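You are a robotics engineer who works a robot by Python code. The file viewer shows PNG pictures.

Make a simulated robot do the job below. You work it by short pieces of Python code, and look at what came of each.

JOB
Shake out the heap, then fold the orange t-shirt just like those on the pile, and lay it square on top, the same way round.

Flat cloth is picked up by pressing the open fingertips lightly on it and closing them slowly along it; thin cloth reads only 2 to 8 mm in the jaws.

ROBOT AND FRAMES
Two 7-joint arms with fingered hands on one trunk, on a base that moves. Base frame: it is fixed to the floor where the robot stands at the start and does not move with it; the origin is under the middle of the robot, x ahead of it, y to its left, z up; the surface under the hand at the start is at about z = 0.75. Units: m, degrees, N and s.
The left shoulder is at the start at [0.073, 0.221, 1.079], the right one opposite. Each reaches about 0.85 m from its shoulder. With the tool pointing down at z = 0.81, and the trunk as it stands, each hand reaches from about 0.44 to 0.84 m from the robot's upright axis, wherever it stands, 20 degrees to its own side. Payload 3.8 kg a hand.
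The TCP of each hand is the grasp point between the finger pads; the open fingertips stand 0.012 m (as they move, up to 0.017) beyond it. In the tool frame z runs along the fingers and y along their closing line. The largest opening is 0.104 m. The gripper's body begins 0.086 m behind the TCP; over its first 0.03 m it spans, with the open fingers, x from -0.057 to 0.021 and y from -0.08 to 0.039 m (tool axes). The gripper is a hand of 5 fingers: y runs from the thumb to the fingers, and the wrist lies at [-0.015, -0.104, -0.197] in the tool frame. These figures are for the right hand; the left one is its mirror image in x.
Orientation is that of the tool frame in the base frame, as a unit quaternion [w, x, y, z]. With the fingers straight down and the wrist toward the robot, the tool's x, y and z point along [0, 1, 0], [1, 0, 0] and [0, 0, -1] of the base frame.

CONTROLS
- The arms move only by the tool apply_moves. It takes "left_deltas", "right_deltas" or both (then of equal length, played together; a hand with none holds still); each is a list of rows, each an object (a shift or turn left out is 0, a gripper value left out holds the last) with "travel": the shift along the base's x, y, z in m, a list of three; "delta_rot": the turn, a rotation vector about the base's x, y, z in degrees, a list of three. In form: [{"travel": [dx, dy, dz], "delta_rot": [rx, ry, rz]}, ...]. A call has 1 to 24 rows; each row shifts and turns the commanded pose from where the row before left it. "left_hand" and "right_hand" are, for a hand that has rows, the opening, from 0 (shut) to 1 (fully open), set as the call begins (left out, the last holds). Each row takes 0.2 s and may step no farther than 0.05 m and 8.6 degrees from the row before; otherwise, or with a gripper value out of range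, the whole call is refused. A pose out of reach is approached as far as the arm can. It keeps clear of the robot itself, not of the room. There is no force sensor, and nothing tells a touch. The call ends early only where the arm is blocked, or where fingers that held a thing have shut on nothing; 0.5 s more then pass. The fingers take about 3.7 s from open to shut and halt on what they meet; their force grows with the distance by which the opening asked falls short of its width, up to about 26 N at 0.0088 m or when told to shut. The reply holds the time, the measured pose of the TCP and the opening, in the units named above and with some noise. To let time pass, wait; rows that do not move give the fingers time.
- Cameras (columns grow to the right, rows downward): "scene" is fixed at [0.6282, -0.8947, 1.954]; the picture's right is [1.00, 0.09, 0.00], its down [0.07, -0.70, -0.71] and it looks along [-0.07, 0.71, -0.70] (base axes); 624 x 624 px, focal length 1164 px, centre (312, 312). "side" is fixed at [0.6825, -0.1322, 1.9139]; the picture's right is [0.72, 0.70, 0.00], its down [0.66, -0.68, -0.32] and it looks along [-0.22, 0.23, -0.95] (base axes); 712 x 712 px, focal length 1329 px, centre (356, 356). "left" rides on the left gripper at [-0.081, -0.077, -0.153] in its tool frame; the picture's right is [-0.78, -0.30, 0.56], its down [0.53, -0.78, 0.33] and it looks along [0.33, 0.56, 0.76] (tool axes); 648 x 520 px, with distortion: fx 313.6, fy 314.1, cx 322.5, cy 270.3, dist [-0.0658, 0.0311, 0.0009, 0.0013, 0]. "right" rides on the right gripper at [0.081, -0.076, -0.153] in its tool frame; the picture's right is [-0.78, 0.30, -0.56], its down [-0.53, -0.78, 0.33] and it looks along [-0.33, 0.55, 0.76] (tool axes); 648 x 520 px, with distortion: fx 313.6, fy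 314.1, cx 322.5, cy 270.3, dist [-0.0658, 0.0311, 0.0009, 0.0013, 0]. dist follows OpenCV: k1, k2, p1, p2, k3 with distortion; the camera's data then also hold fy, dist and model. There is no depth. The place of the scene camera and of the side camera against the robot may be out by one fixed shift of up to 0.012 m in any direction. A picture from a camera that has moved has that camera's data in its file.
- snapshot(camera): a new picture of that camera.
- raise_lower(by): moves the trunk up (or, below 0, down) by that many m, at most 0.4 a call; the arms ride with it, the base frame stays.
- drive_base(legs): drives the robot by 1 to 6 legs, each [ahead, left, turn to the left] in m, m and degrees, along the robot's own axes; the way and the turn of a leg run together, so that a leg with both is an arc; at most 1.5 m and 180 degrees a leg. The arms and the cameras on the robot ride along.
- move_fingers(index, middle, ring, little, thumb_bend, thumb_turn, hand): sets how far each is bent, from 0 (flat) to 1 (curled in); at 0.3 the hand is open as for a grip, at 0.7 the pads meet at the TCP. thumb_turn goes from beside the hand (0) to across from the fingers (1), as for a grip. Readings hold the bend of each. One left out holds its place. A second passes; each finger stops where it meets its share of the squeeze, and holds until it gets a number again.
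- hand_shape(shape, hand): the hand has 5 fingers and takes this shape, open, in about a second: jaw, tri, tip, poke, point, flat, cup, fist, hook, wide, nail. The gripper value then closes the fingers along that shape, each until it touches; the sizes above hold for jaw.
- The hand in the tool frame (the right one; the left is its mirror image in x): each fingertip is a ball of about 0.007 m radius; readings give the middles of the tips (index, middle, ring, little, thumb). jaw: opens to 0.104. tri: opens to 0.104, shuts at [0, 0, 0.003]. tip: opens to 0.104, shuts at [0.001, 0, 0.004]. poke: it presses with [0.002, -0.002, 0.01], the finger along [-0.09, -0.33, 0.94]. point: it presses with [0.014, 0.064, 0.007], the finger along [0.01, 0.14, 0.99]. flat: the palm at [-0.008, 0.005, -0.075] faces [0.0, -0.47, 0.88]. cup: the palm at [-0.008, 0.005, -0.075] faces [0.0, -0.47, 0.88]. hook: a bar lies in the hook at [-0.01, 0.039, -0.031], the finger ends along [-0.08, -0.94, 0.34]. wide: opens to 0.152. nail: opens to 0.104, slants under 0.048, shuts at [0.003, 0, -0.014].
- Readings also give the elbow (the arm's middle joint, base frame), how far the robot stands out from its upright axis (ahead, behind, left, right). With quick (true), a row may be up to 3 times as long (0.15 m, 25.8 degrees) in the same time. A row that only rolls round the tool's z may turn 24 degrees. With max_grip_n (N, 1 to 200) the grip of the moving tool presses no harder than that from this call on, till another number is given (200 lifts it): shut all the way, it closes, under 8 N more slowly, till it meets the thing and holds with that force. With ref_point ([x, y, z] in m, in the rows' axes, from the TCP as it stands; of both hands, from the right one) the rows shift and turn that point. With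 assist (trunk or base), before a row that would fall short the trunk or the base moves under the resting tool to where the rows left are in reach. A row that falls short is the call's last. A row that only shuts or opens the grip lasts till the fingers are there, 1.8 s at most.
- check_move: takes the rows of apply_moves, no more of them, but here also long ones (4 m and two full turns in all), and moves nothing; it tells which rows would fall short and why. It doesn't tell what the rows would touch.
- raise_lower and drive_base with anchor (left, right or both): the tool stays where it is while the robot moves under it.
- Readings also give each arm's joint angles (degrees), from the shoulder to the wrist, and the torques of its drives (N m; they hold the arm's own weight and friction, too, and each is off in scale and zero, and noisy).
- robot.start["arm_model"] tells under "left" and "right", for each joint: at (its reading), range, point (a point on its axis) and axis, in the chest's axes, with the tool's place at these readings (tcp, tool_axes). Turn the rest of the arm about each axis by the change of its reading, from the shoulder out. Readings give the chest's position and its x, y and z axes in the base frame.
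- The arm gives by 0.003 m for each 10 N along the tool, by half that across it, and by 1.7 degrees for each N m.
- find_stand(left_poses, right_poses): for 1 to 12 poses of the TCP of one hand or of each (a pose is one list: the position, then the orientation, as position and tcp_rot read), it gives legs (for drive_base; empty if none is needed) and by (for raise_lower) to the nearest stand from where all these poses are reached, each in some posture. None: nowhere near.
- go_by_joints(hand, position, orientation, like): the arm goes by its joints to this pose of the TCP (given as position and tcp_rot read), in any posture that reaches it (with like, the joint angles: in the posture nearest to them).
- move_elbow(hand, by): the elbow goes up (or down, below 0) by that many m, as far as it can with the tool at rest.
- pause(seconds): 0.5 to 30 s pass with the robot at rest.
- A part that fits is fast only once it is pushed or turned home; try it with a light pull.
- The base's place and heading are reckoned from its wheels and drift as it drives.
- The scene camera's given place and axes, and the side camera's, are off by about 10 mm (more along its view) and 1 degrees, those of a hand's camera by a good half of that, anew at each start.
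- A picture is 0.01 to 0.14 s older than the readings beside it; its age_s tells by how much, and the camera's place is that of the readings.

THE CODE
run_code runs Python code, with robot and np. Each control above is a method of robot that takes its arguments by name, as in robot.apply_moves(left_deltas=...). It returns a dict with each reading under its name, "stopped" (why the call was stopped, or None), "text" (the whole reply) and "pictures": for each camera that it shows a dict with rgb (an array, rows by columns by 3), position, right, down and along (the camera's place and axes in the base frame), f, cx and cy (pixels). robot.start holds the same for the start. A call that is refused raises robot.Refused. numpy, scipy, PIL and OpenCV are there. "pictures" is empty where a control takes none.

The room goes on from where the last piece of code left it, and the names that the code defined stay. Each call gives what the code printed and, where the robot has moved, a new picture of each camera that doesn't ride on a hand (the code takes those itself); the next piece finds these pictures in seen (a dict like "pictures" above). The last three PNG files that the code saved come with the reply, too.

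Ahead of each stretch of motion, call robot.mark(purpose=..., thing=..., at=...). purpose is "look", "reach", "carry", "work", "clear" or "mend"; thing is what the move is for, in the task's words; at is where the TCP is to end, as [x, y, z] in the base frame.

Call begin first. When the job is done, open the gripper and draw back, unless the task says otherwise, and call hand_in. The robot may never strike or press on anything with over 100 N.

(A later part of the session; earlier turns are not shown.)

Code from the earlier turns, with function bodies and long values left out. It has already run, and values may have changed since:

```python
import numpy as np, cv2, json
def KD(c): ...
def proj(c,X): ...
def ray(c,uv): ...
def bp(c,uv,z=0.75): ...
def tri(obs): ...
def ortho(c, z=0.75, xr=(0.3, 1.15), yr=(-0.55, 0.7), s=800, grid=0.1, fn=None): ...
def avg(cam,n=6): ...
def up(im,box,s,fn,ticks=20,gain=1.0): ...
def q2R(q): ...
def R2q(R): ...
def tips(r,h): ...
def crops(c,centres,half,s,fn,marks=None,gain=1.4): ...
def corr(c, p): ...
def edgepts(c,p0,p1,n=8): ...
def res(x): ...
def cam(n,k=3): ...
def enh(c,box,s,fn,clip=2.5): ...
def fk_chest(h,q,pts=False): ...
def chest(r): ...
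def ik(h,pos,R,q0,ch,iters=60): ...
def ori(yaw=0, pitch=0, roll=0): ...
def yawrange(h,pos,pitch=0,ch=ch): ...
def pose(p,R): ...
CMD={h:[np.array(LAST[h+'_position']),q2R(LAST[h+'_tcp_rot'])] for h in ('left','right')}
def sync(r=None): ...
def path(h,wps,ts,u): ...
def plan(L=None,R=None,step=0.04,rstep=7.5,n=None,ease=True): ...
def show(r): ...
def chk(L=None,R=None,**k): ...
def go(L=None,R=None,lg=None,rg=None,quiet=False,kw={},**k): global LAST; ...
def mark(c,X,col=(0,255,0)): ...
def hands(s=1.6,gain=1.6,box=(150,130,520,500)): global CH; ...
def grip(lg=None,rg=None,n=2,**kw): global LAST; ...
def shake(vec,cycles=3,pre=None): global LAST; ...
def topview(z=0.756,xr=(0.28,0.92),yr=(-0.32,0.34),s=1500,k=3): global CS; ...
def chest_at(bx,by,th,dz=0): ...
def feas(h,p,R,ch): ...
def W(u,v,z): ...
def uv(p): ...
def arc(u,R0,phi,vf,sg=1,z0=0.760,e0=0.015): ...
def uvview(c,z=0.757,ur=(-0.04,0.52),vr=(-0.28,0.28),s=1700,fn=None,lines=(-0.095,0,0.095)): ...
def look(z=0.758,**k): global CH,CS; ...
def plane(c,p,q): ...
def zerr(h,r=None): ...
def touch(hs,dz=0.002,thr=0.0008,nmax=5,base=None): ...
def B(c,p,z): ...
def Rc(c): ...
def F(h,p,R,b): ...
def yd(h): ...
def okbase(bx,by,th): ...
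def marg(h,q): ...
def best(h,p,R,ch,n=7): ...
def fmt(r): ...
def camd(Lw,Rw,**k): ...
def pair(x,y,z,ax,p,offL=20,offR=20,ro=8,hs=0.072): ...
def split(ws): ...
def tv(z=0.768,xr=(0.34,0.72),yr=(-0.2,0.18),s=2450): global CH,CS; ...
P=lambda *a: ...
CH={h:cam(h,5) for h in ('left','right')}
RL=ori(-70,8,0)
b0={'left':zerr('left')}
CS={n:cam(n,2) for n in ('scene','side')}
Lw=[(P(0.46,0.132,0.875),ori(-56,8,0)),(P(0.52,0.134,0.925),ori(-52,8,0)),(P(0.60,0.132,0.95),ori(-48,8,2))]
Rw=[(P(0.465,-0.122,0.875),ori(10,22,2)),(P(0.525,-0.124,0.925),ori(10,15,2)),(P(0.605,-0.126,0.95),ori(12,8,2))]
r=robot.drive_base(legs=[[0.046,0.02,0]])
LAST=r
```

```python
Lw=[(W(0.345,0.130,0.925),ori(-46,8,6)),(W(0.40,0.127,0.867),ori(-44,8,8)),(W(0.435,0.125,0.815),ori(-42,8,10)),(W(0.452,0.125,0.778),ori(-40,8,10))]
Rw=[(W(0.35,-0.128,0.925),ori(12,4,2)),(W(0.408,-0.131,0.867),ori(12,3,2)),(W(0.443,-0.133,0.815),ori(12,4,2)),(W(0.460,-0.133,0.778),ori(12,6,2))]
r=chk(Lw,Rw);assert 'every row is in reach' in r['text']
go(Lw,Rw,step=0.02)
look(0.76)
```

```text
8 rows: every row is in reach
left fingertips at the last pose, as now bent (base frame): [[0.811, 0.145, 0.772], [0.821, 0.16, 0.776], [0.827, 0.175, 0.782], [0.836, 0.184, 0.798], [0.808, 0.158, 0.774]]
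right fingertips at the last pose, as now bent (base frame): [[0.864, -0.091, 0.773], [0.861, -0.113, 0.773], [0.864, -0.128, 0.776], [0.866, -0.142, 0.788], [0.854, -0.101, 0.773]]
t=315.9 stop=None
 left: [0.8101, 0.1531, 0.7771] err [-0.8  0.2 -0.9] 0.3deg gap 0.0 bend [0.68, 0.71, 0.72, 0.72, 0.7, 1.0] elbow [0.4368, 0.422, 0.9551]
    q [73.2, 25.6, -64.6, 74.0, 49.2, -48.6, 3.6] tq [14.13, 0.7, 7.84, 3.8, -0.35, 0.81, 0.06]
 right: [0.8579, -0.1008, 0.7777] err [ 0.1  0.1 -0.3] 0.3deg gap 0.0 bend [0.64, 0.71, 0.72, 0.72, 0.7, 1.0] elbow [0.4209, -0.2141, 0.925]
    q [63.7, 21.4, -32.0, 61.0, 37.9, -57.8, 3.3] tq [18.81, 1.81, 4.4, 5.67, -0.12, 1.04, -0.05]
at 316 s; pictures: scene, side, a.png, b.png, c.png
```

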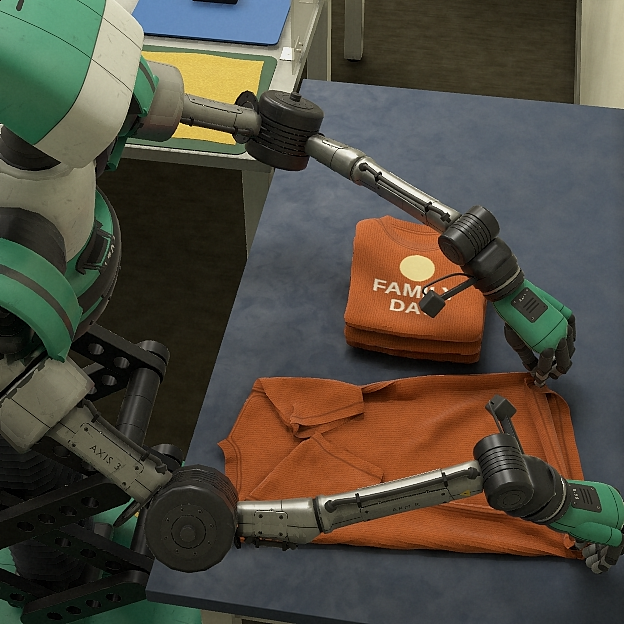

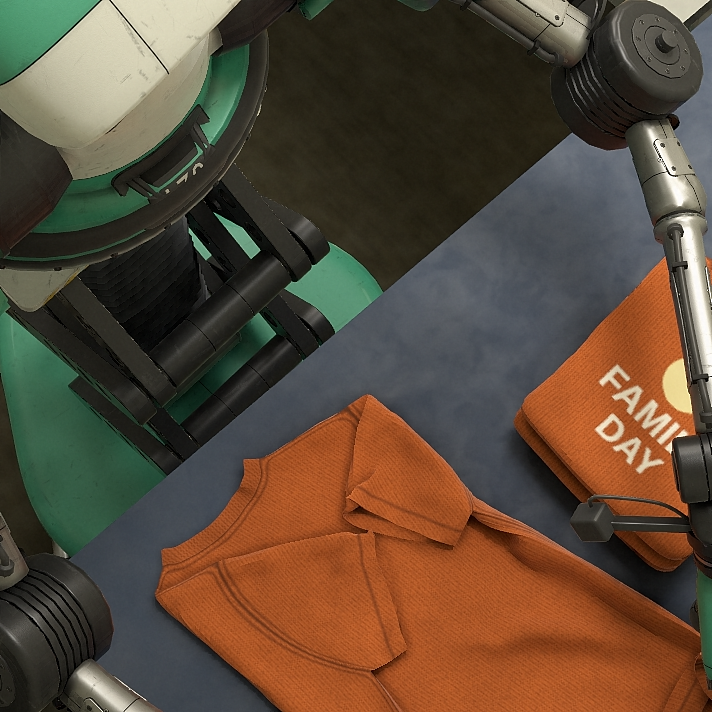

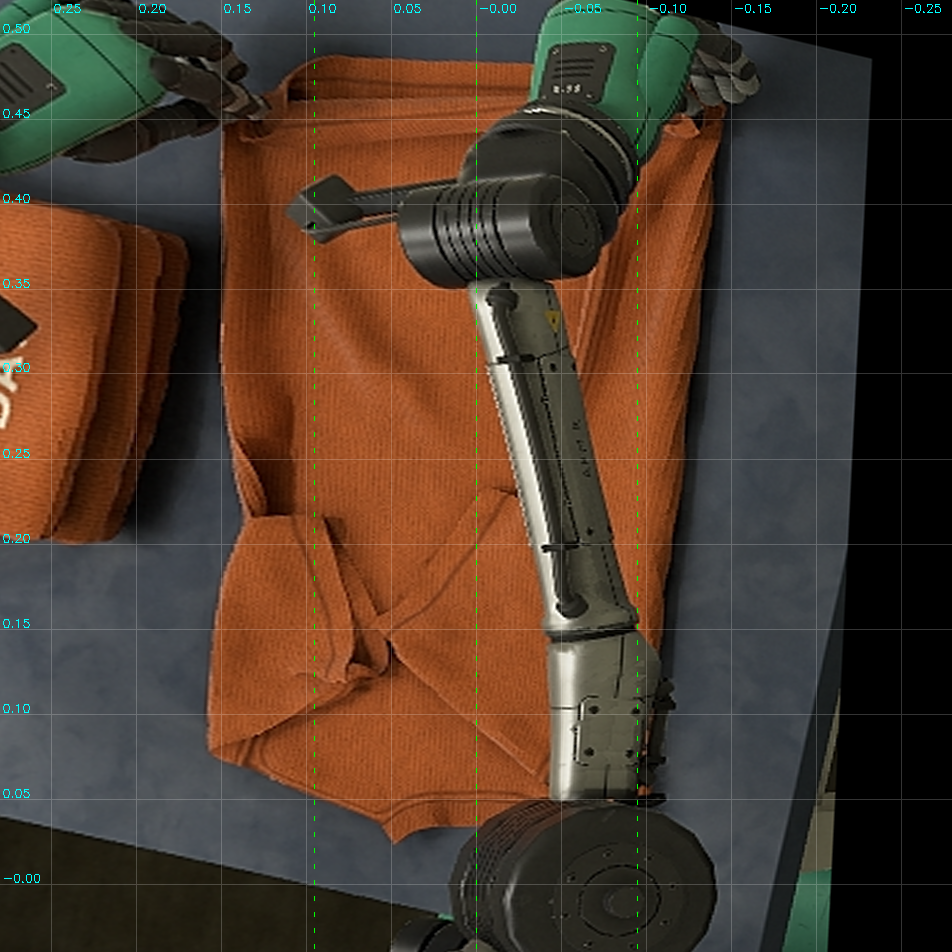

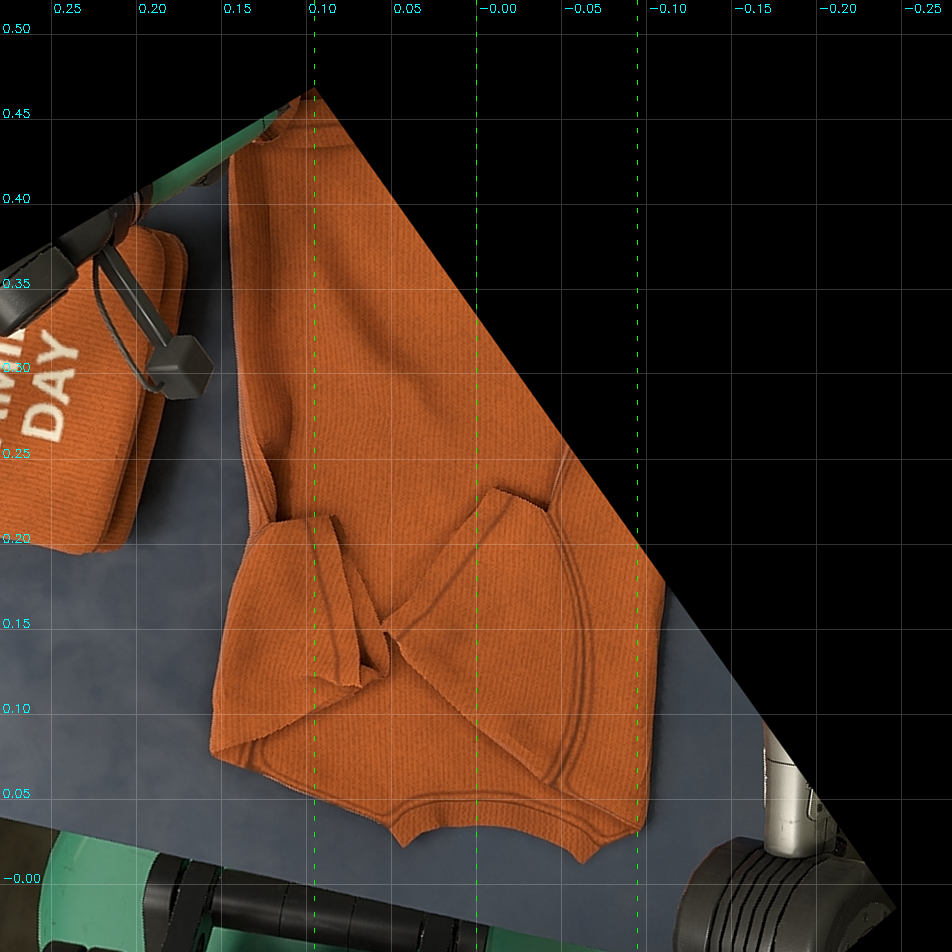

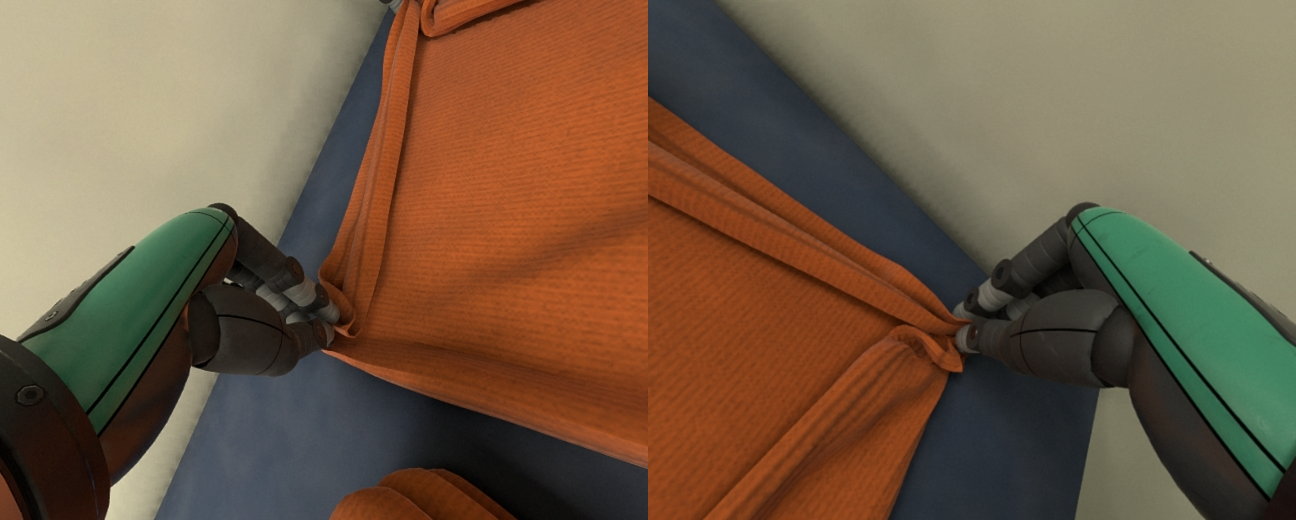

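```python
Lw=[(W(0.454,0.122,0.773),ori(-40,2,8))];Rw=[(W(0.462,-0.128,0.772),ori(12,0,2))]
r=chk(Lw,Rw);assert 'every row is in reach' in r['text']
go(Lw,Rw,n=2,quiet=True)
robot.mark(purpose='clear',thing='hem of the orange t-shirt',at=[float(x) for x in W(0.455,-0.125,0.82)])
grip(0.25,0.2,n=3)
go([(W(0.459,0.122,0.79),None),(W(0.452,0.122,0.815),ori(-44,4,10))],[(W(0.466,-0.128,0.79),ori(12,3,2)),(W(0.455,-0.125,0.815),ori(16,6,0))],step=0.015)
look(0.76)
```

```text
1 rows: every row is in reach
left fingertips at the last pose, as now bent (base frame): [[0.813, 0.142, 0.767], [0.823, 0.158, 0.77], [0.83, 0.172, 0.776], [0.84, 0.181, 0.791], [0.81, 0.154, 0.769]]
right fingertips at the last pose, as now bent (base frame): [[0.865, -0.086, 0.766], [0.861, -0.108, 0.767], [0.865, -0.123, 0.77], [0.868, -0.137, 0.782], [0.855, -0.096, 0.768]]
t=318.6 stop=None
 left: [0.8131, 0.151, 0.7723] err [-0.2  0.7 -0.7] 0.3deg gap 0.0268 bend [0.6, 0.6, 0.6, 0.6, 0.59, 1.0] elbow [0.4479, 0.4008, 0.9651]
    q [76.0, 21.3, -64.8, 66.7, 54.1, -53.4, -0.8] tq [15.24, -0.2, 7.44, 3.43, -0.15, 0.71, 0.03]
 right: [0.8594, -0.0955, 0.771] err [ 0.4  0.1 -1. ] 0.3deg gap 0.0182 bend [0.66, 0.64, 0.66, 0.66, 0.65, 1.0] elbow [0.4378, -0.1959, 0.9432]
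    q [68.9, 17.8, -33.3, 52.1, 38.6, -61.5, 1.4] tq [19.83, 0.71, 4.02, 5.7, 0.02, 0.86, -0.02]
t=320.5 stop=None
 left: [0.8109, 0.1502, 0.8147] err [-0.4  0.2 -0.3] 0.2deg gap 0.0268 bend [0.6, 0.6, 0.6, 0.6, 0.59, 1.0] elbow [0.449, 0.4139, 0.975]
    q [77.9, 23.8, -63.1, 72.0, 55.9, -55.9, -3.8] tq [15.48, -0.31, 8.02, 3.18, -0.07, 0.64, -0.01]
 right: [0.8517, -0.0934, 0.8148] err [ 0.   0.3 -0.2] 0.1deg gap 0.0229 bend [0.62, 0.62, 0.62, 0.62, 0.61, 1.0] elbow [0.4231, -0.2199, 0.932]
    q [65.3, 22.6, -31.8, 66.0, 39.1, -63.0, 1.3] tq [19.02, 0.8, 4.83, 5.2, 0.04, 0.95, -0.1]
at 320 s; pictures: scene, side, a.png, b.png, c.png
```

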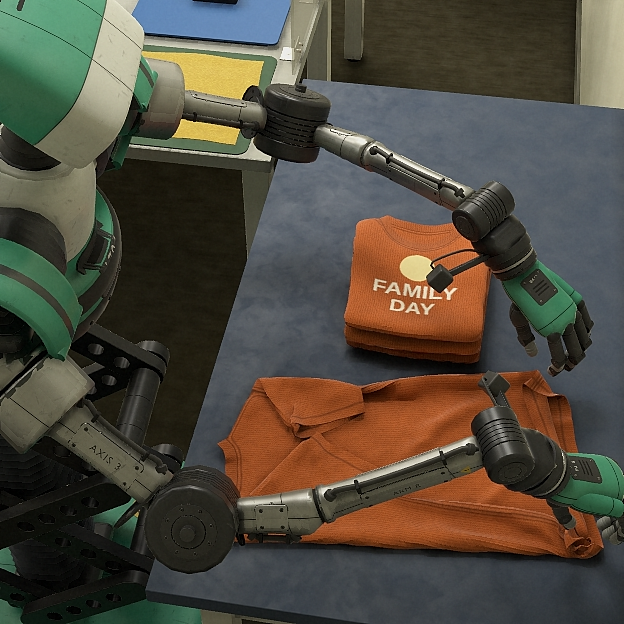

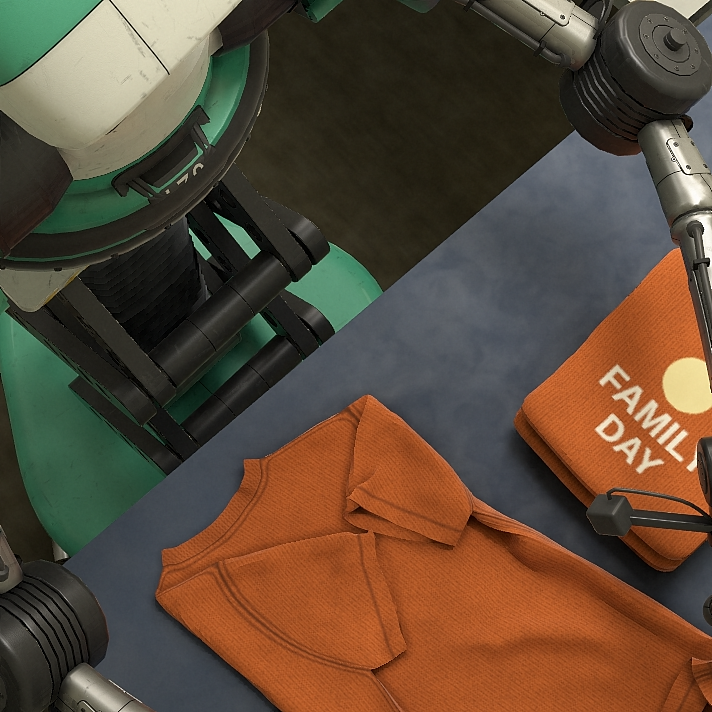

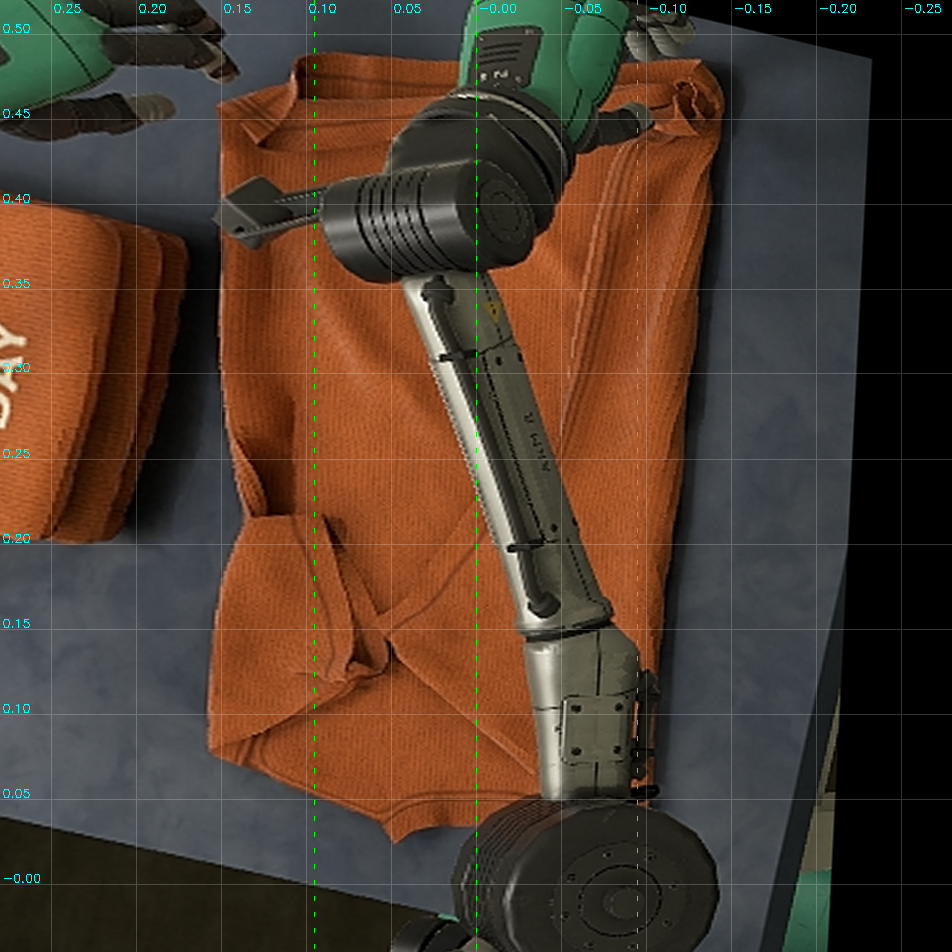

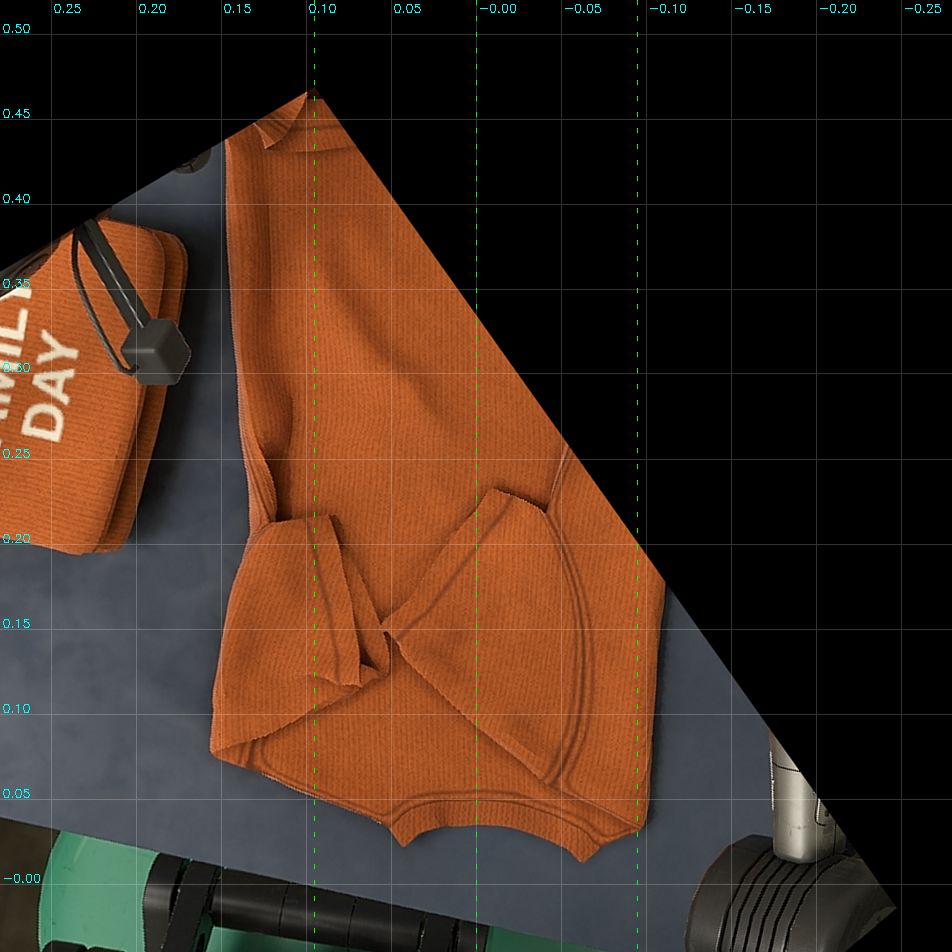

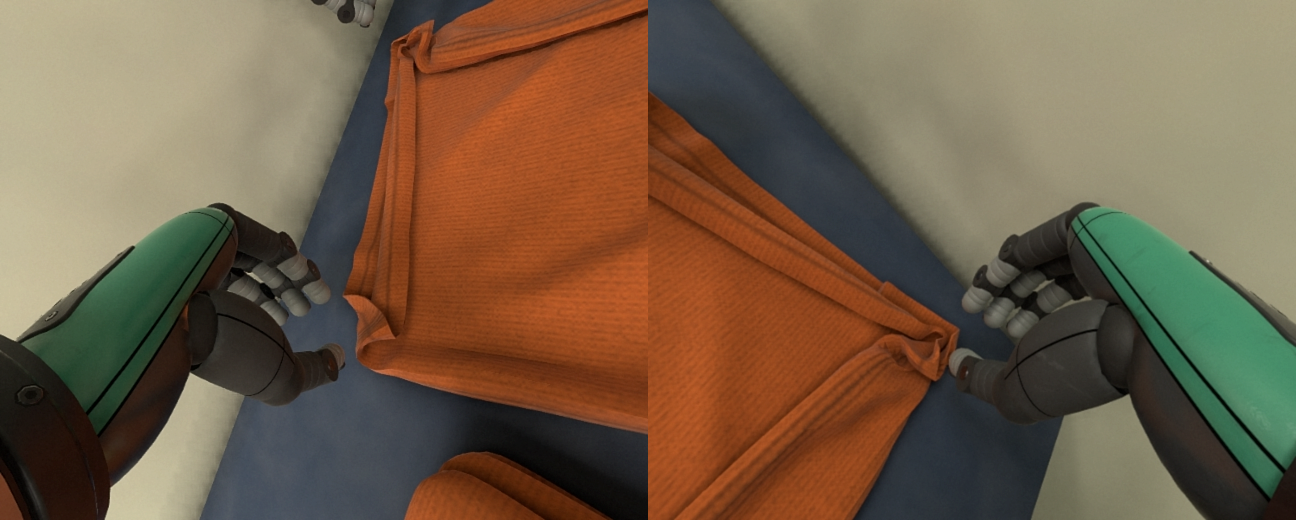

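```python
CH={h:cam(h,5) for h in ('left','right')}
up(CH['left']['rgb'],(320,230,480,400),5.5,'a.png',gain=1.8)
up(CH['right']['rgb'],(170,250,340,420),5.5,'b.png',gain=1.8)
up(CH['left']['rgb'],(360,0,500,130),6.5,'c.png',gain=1.8)
```

```text
at 320 s; pictures: a.png, b.png, c.png
```

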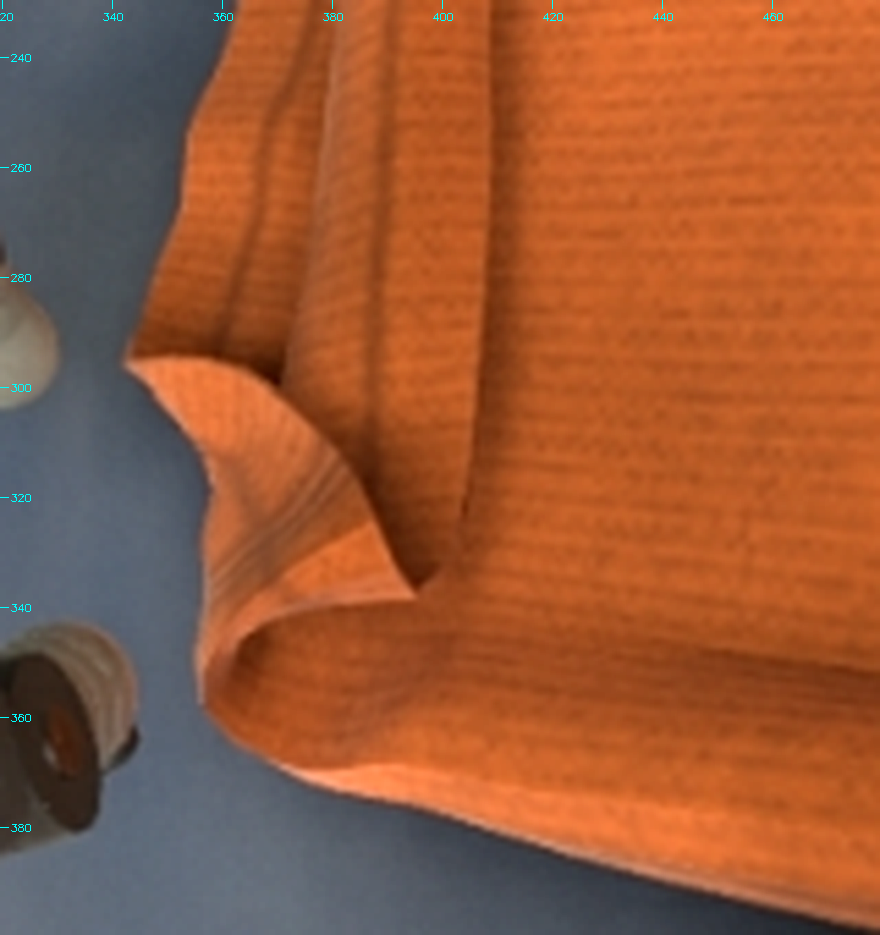

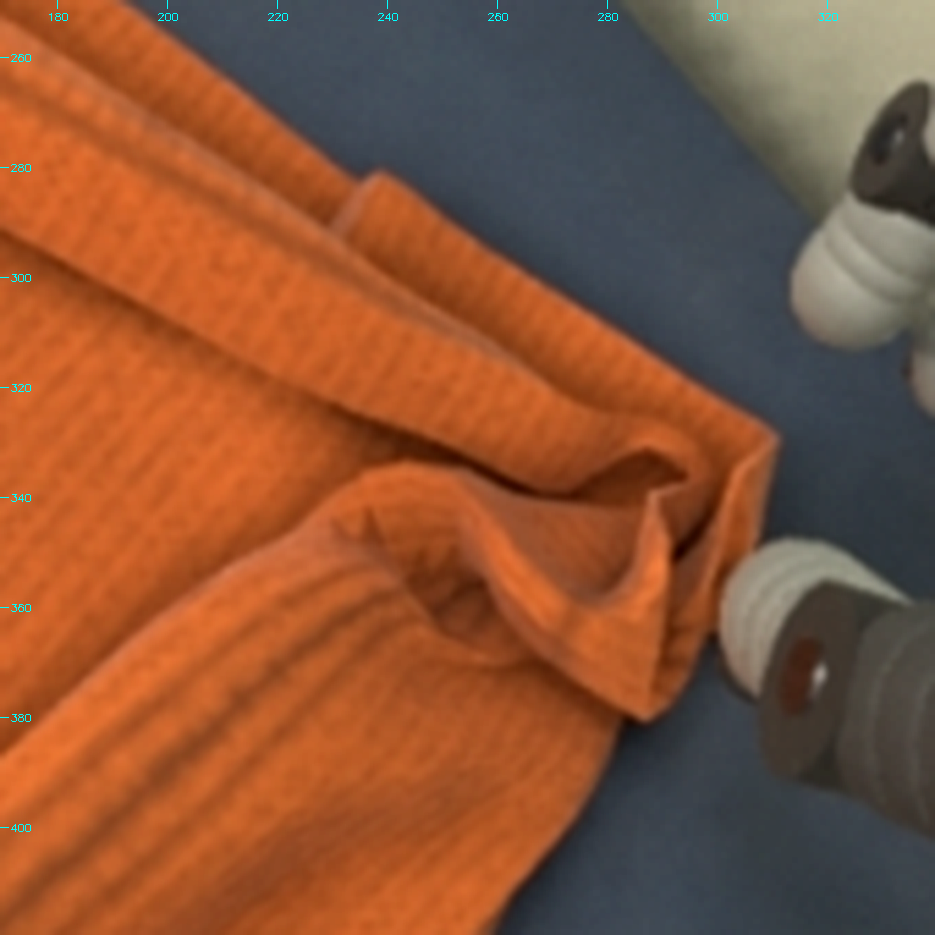

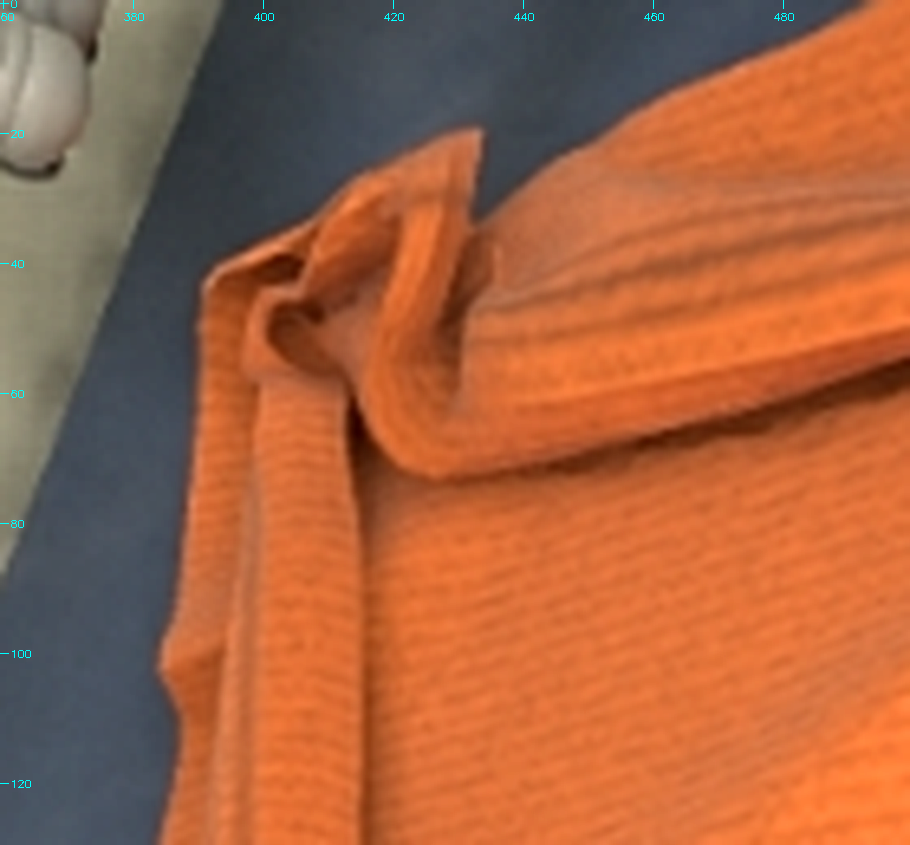

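```python
RL=ori(9,5,-3);RR=ori(12,5,3)
pL=W(0.402,0.108,0.772);pR=W(0.406,-0.096,0.772)
Lw=[(W(0.42,0.115,0.81),ori(-12,5,2)),(W(0.403,0.108,0.79),RL),(pL,RL)];Rw=[(W(0.425,-0.108,0.81),ori(14,5,2)),(W(0.407,-0.096,0.79),RR),(pR,RR)]
print(camd(Lw,Rw).min())
r=chk(Lw+[(W(0.435,0.108,0.764),ori(9,1.5,-3))],Rw+[(W(0.438,-0.096,0.762),ori(12,1.5,3))]);assert 'every row is in reach' in r['text']
robot.mark(purpose='mend',thing='turned-back hem of the orange t-shirt',at=[float(x) for x in W(0.438,-0.096,0.763)])
go(Lw,Rw,lg=0.2,rg=0.2,step=0.02,quiet=True)
b0={h:zerr(h) for h in ('left','right')}
go([(W(0.402,0.108,0.768),None)],[(W(0.406,-0.096,0.767),None)],n=1,quiet=True);print({h:round(float(zerr(h)-b0[h])*1000,1) for h in b0})
touch(['left','right'],dz=0.0015,nmax=5,base=b0,thr=0.0008)
for h in ('left','right'): print([uv(t)+(round(float(t[2]),4),) for t in tips(LAST,h)])
hands()
```

```text
0.06303401809504015
9 rows: every row is in reach
left fingertips at the last pose, as now bent (base frame): [[0.817, 0.13, 0.76], [0.814, 0.147, 0.759], [0.813, 0.163, 0.762], [0.811, 0.18, 0.774], [0.776, 0.13, 0.76]]
right fingertips at the last pose, as now bent (base frame): [[0.847, -0.058, 0.759], [0.849, -0.075, 0.758], [0.853, -0.09, 0.761], [0.858, -0.105, 0.772], [0.813, -0.071, 0.758]]
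{'left': 0.0, 'right': 0.3}
left 0.7665 1.1 [12.35, -1.29, 6.55, 3.55, -0.47, 0.22, -0.02] [0.62, 0.62, 0.62, 0.62, 0.61, 1.0]
right 0.7655 0.7 [16.12, 1.32, 5.25, 5.3, -0.1, 0.8, -0.07] [0.62, 0.62, 0.62, 0.62, 0.61, 1.0]
right 0.764 1.8 [15.5, 0.87, 4.48, 3.86, -0.08, 0.55, -0.14] [0.62, 0.62, 0.62, 0.62, 0.63, 1.0]
[(0.4195, 0.1021, 0.7646), (0.4197, 0.1191, 0.7648), (0.4192, 0.1357, 0.7672), (0.4209, 0.1522, 0.7782), (0.3835, 0.1084, 0.7627)]
[(0.4237, -0.0891, 0.7623), (0.4232, -0.1045, 0.7618), (0.4256, -0.1221, 0.7653), (0.4268, -0.1369, 0.777), (0.3881, -0.0967, 0.7609)]
at 325 s; pictures: scene, side, a.png, b.png
```

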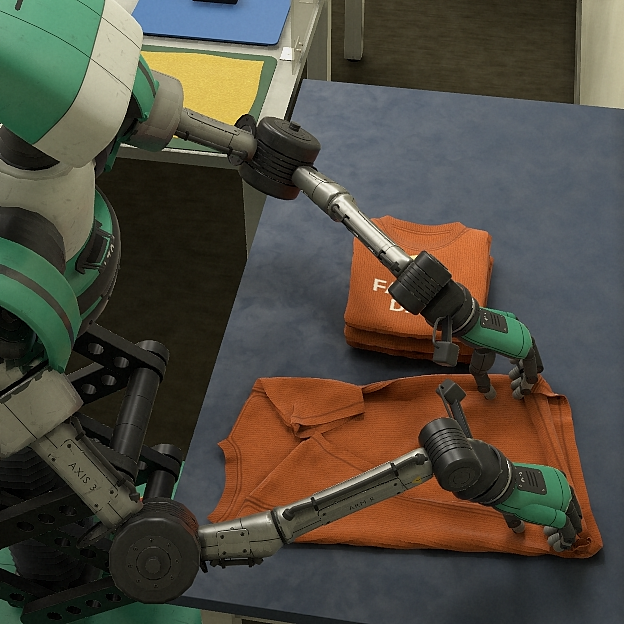

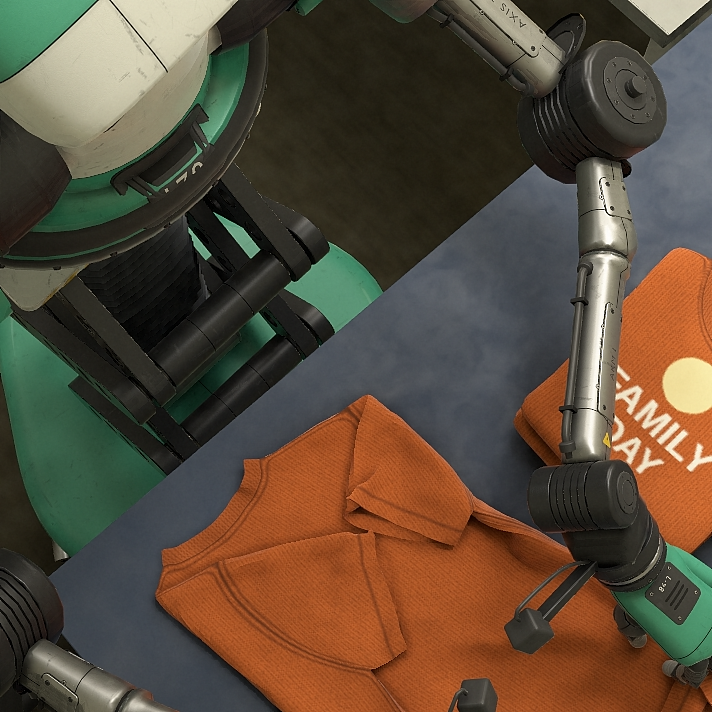

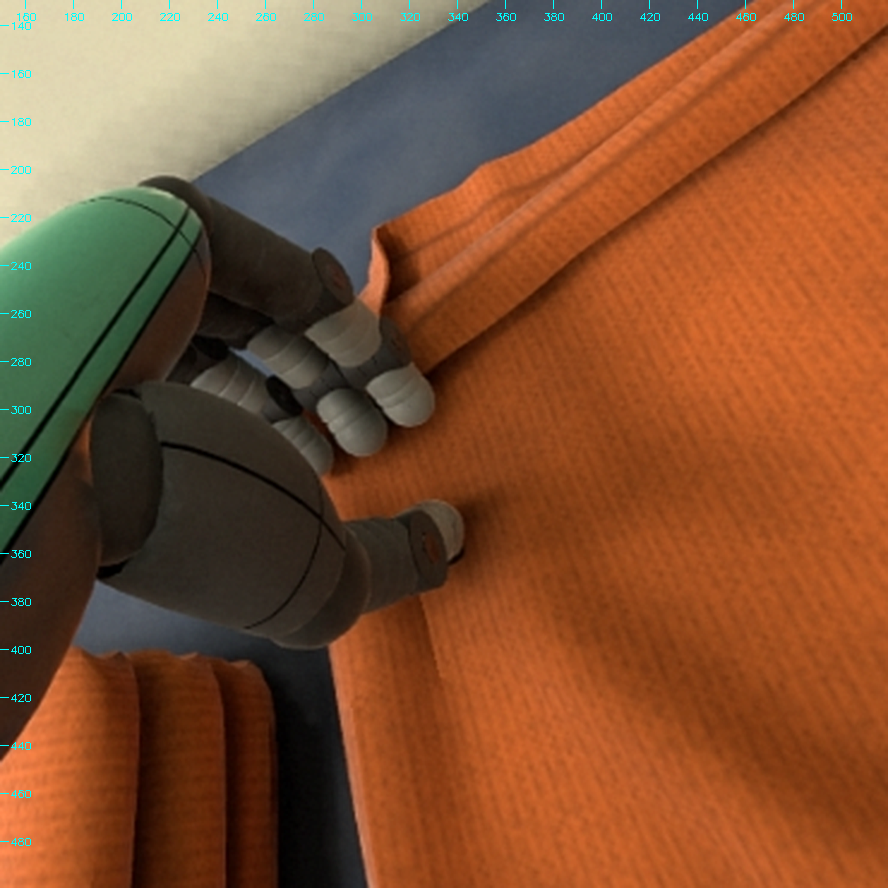

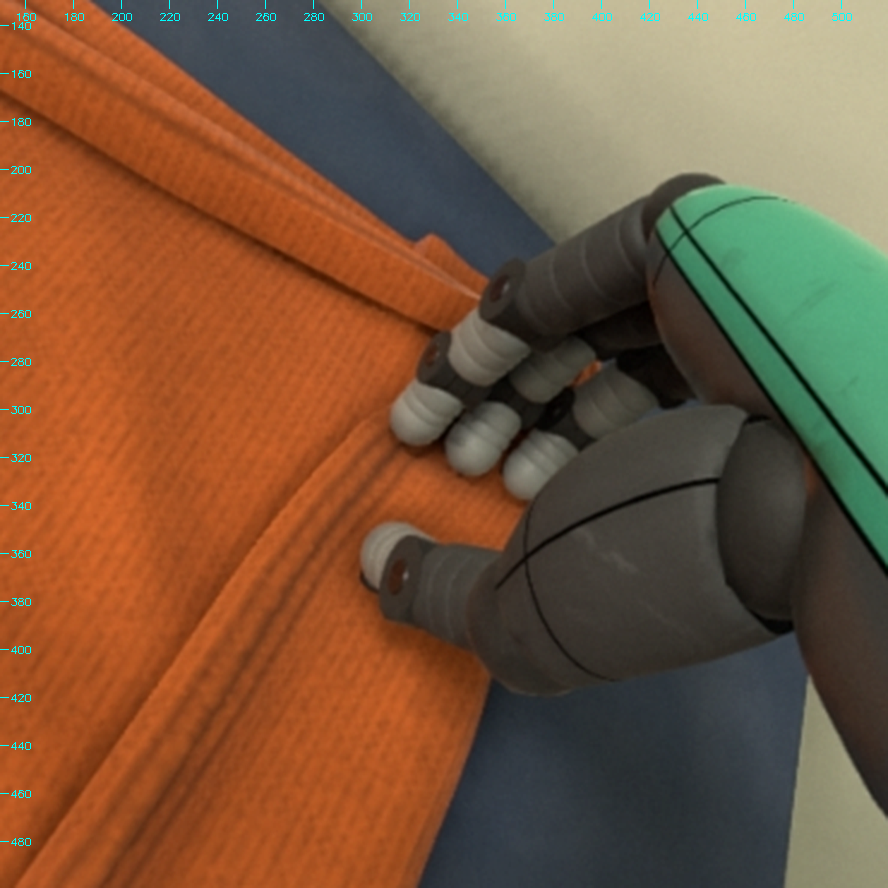

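```python
go([(W(0.434,0.108,0.766),ori(9,2,-3))],[(W(0.438,-0.094,0.764),ori(12,2,3))],lg=0.88,rg=0.88,n=12,ease=False)
for h in ('left','right'): print([uv(t)+(round(float(t[2]),4),) for t in tips(LAST,h)])
hands(box=(60,60,600,520),s=1.1)
```

```text
t=327.5 stop=None
 left: [0.7944, 0.1336, 0.7661] err [-1.3  0.2  0.1] 0.1deg gap 0.0878 bend [0.35, 0.35, 0.35, 0.38, 0.37, 0.98] elbow [0.4449, 0.3699, 0.9421]
    q [71.4, 15.1, -63.0, 72.4, 23.9, -73.0, 61.4] tq [14.35, -0.94, 6.41, 3.9, -0.77, 0.46, 0.06]
 right: [0.8298, -0.0646, 0.7642] err [-0.4  1.1  0.2] 0.3deg gap 0.0913 bend [0.36, 0.36, 0.4, 0.42, 0.34, 0.98] elbow [0.415, -0.209, 0.913]
    q [61.2, 20.5, -34.3, 66.7, 35.4, -62.8, 9.8] tq [17.08, 1.0, 4.28, 5.28, -0.07, 0.9, -0.04]
[(0.4859, 0.1022, 0.764), (0.4856, 0.1199, 0.7636), (0.4858, 0.1354, 0.766), (0.4818, 0.1508, 0.7805), (0.38, 0.1075, 0.7618)]
[(0.4874, -0.0838, 0.7617), (0.4891, -0.1006, 0.7608), (0.4862, -0.1177, 0.7629), (0.4853, -0.1326, 0.7768), (0.3843, -0.0956, 0.7582)]
at 328 s; pictures: scene, side, a.png, b.png
```

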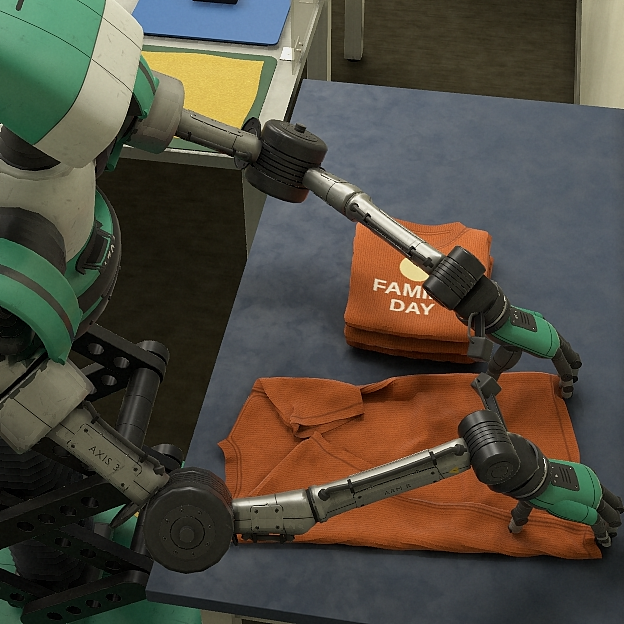

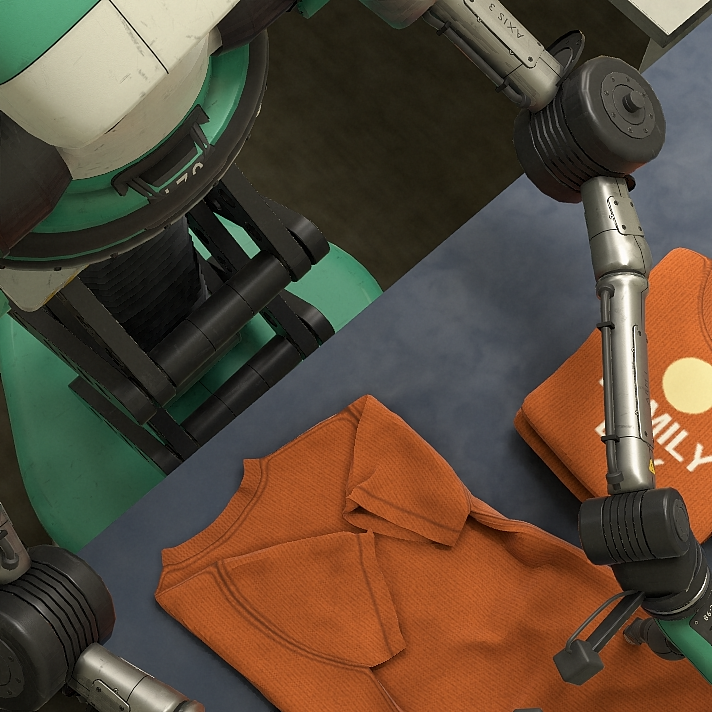

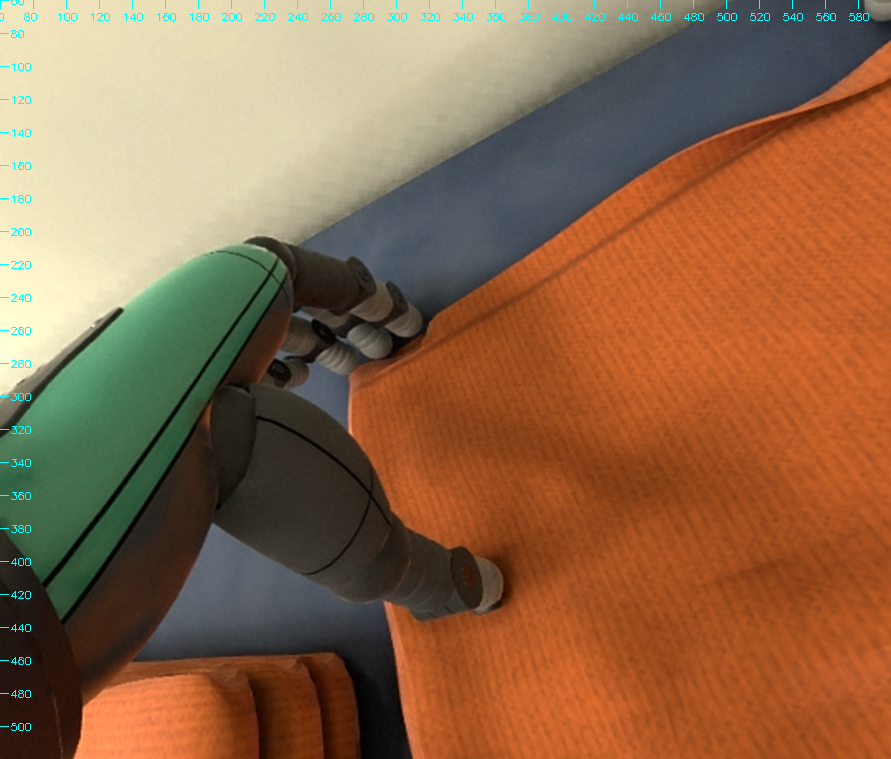

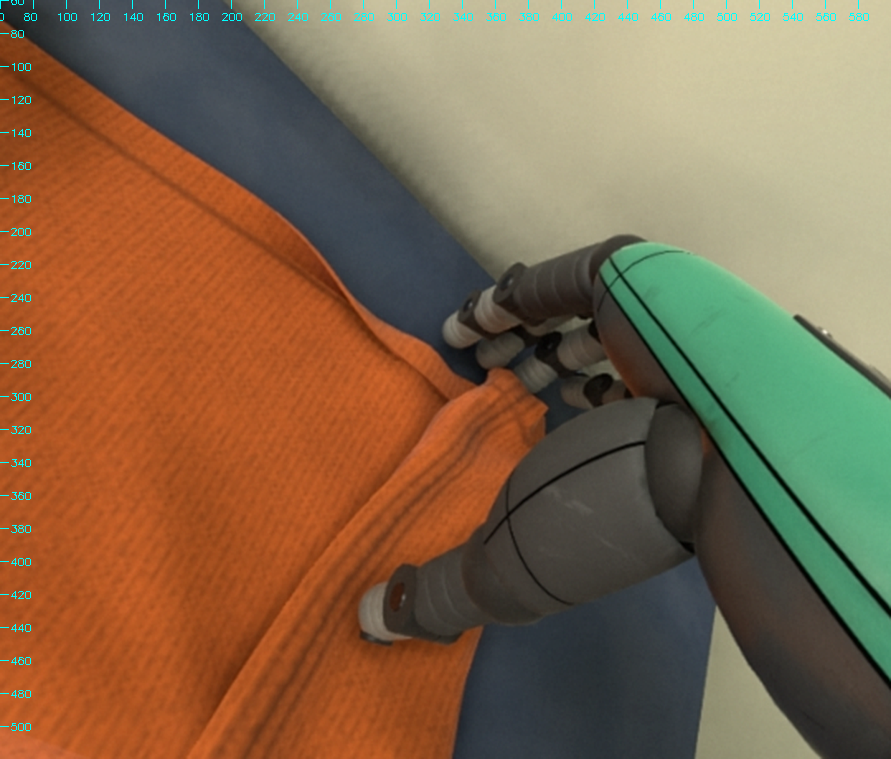

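```python
Lw=[(W(0.434,0.108,0.79),None),(W(0.44,0.125,0.815),ori(-30,3,8)),(W(0.448,0.145,0.815),ori(-75,3,14))]
Rw=[(W(0.436,-0.094,0.79),None),(W(0.44,-0.10,0.815),ori(50,2,-8)),(W(0.45,-0.10,0.815),ori(90,0,-18))]
r=chk(Lw,Rw);assert 'every row is in reach' in r['text']
robot.mark(purpose='reach',thing='side seams at the hem of the orange t-shirt',at=[float(x) for x in W(0.455,-0.09,0.77)])
go(Lw[:1],Rw[:1],n=2,quiet=True)
go(Lw[1:],Rw[1:],lg=0.33,rg=0.28,step=0.02,rstep=8)
look(0.76)
```

```text
13 rows: every row is in reach
left fingertips at the last pose, as now bent (base frame): [[0.812, 0.119, 0.812], [0.828, 0.124, 0.816], [0.842, 0.128, 0.823], [0.851, 0.135, 0.842], [0.79, 0.223, 0.81]]
right fingertips at the last pose, as now bent (base frame): [[0.838, -0.019, 0.808], [0.854, -0.018, 0.814], [0.869, -0.022, 0.822], [0.878, -0.024, 0.84], [0.844, -0.122, 0.812]]
t=332.0 stop=None
 left: [0.8035, 0.1719, 0.8141] err [-0.4 -0.2 -0.9] 0.3deg gap 0.0346 bend [0.57, 0.57, 0.57, 0.57, 0.57, 1.0] elbow [0.4471, 0.4201, 0.9793]
    q [77.9, 25.0, -58.7, 63.6, 82.1, -59.8, -53.3] tq [15.28, 0.31, 7.79, 3.72, 0.38, 0.54, 0.04]
 right: [0.8419, -0.0684, 0.8144] err [-1.   1.4 -0.6] 0.4deg gap 0.0293 bend [0.59, 0.58, 0.58, 0.59, 0.59, 1.0] elbow [0.467, -0.1771, 1.0031]
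    q [82.1, 14.0, -33.0, 30.8, 72.9, -77.7, -95.3] tq [20.46, -0.15, 3.18, 5.09, 0.66, 0.4, -0.03]
at 332 s; pictures: scene, side, a.png, b.png, c.png
```

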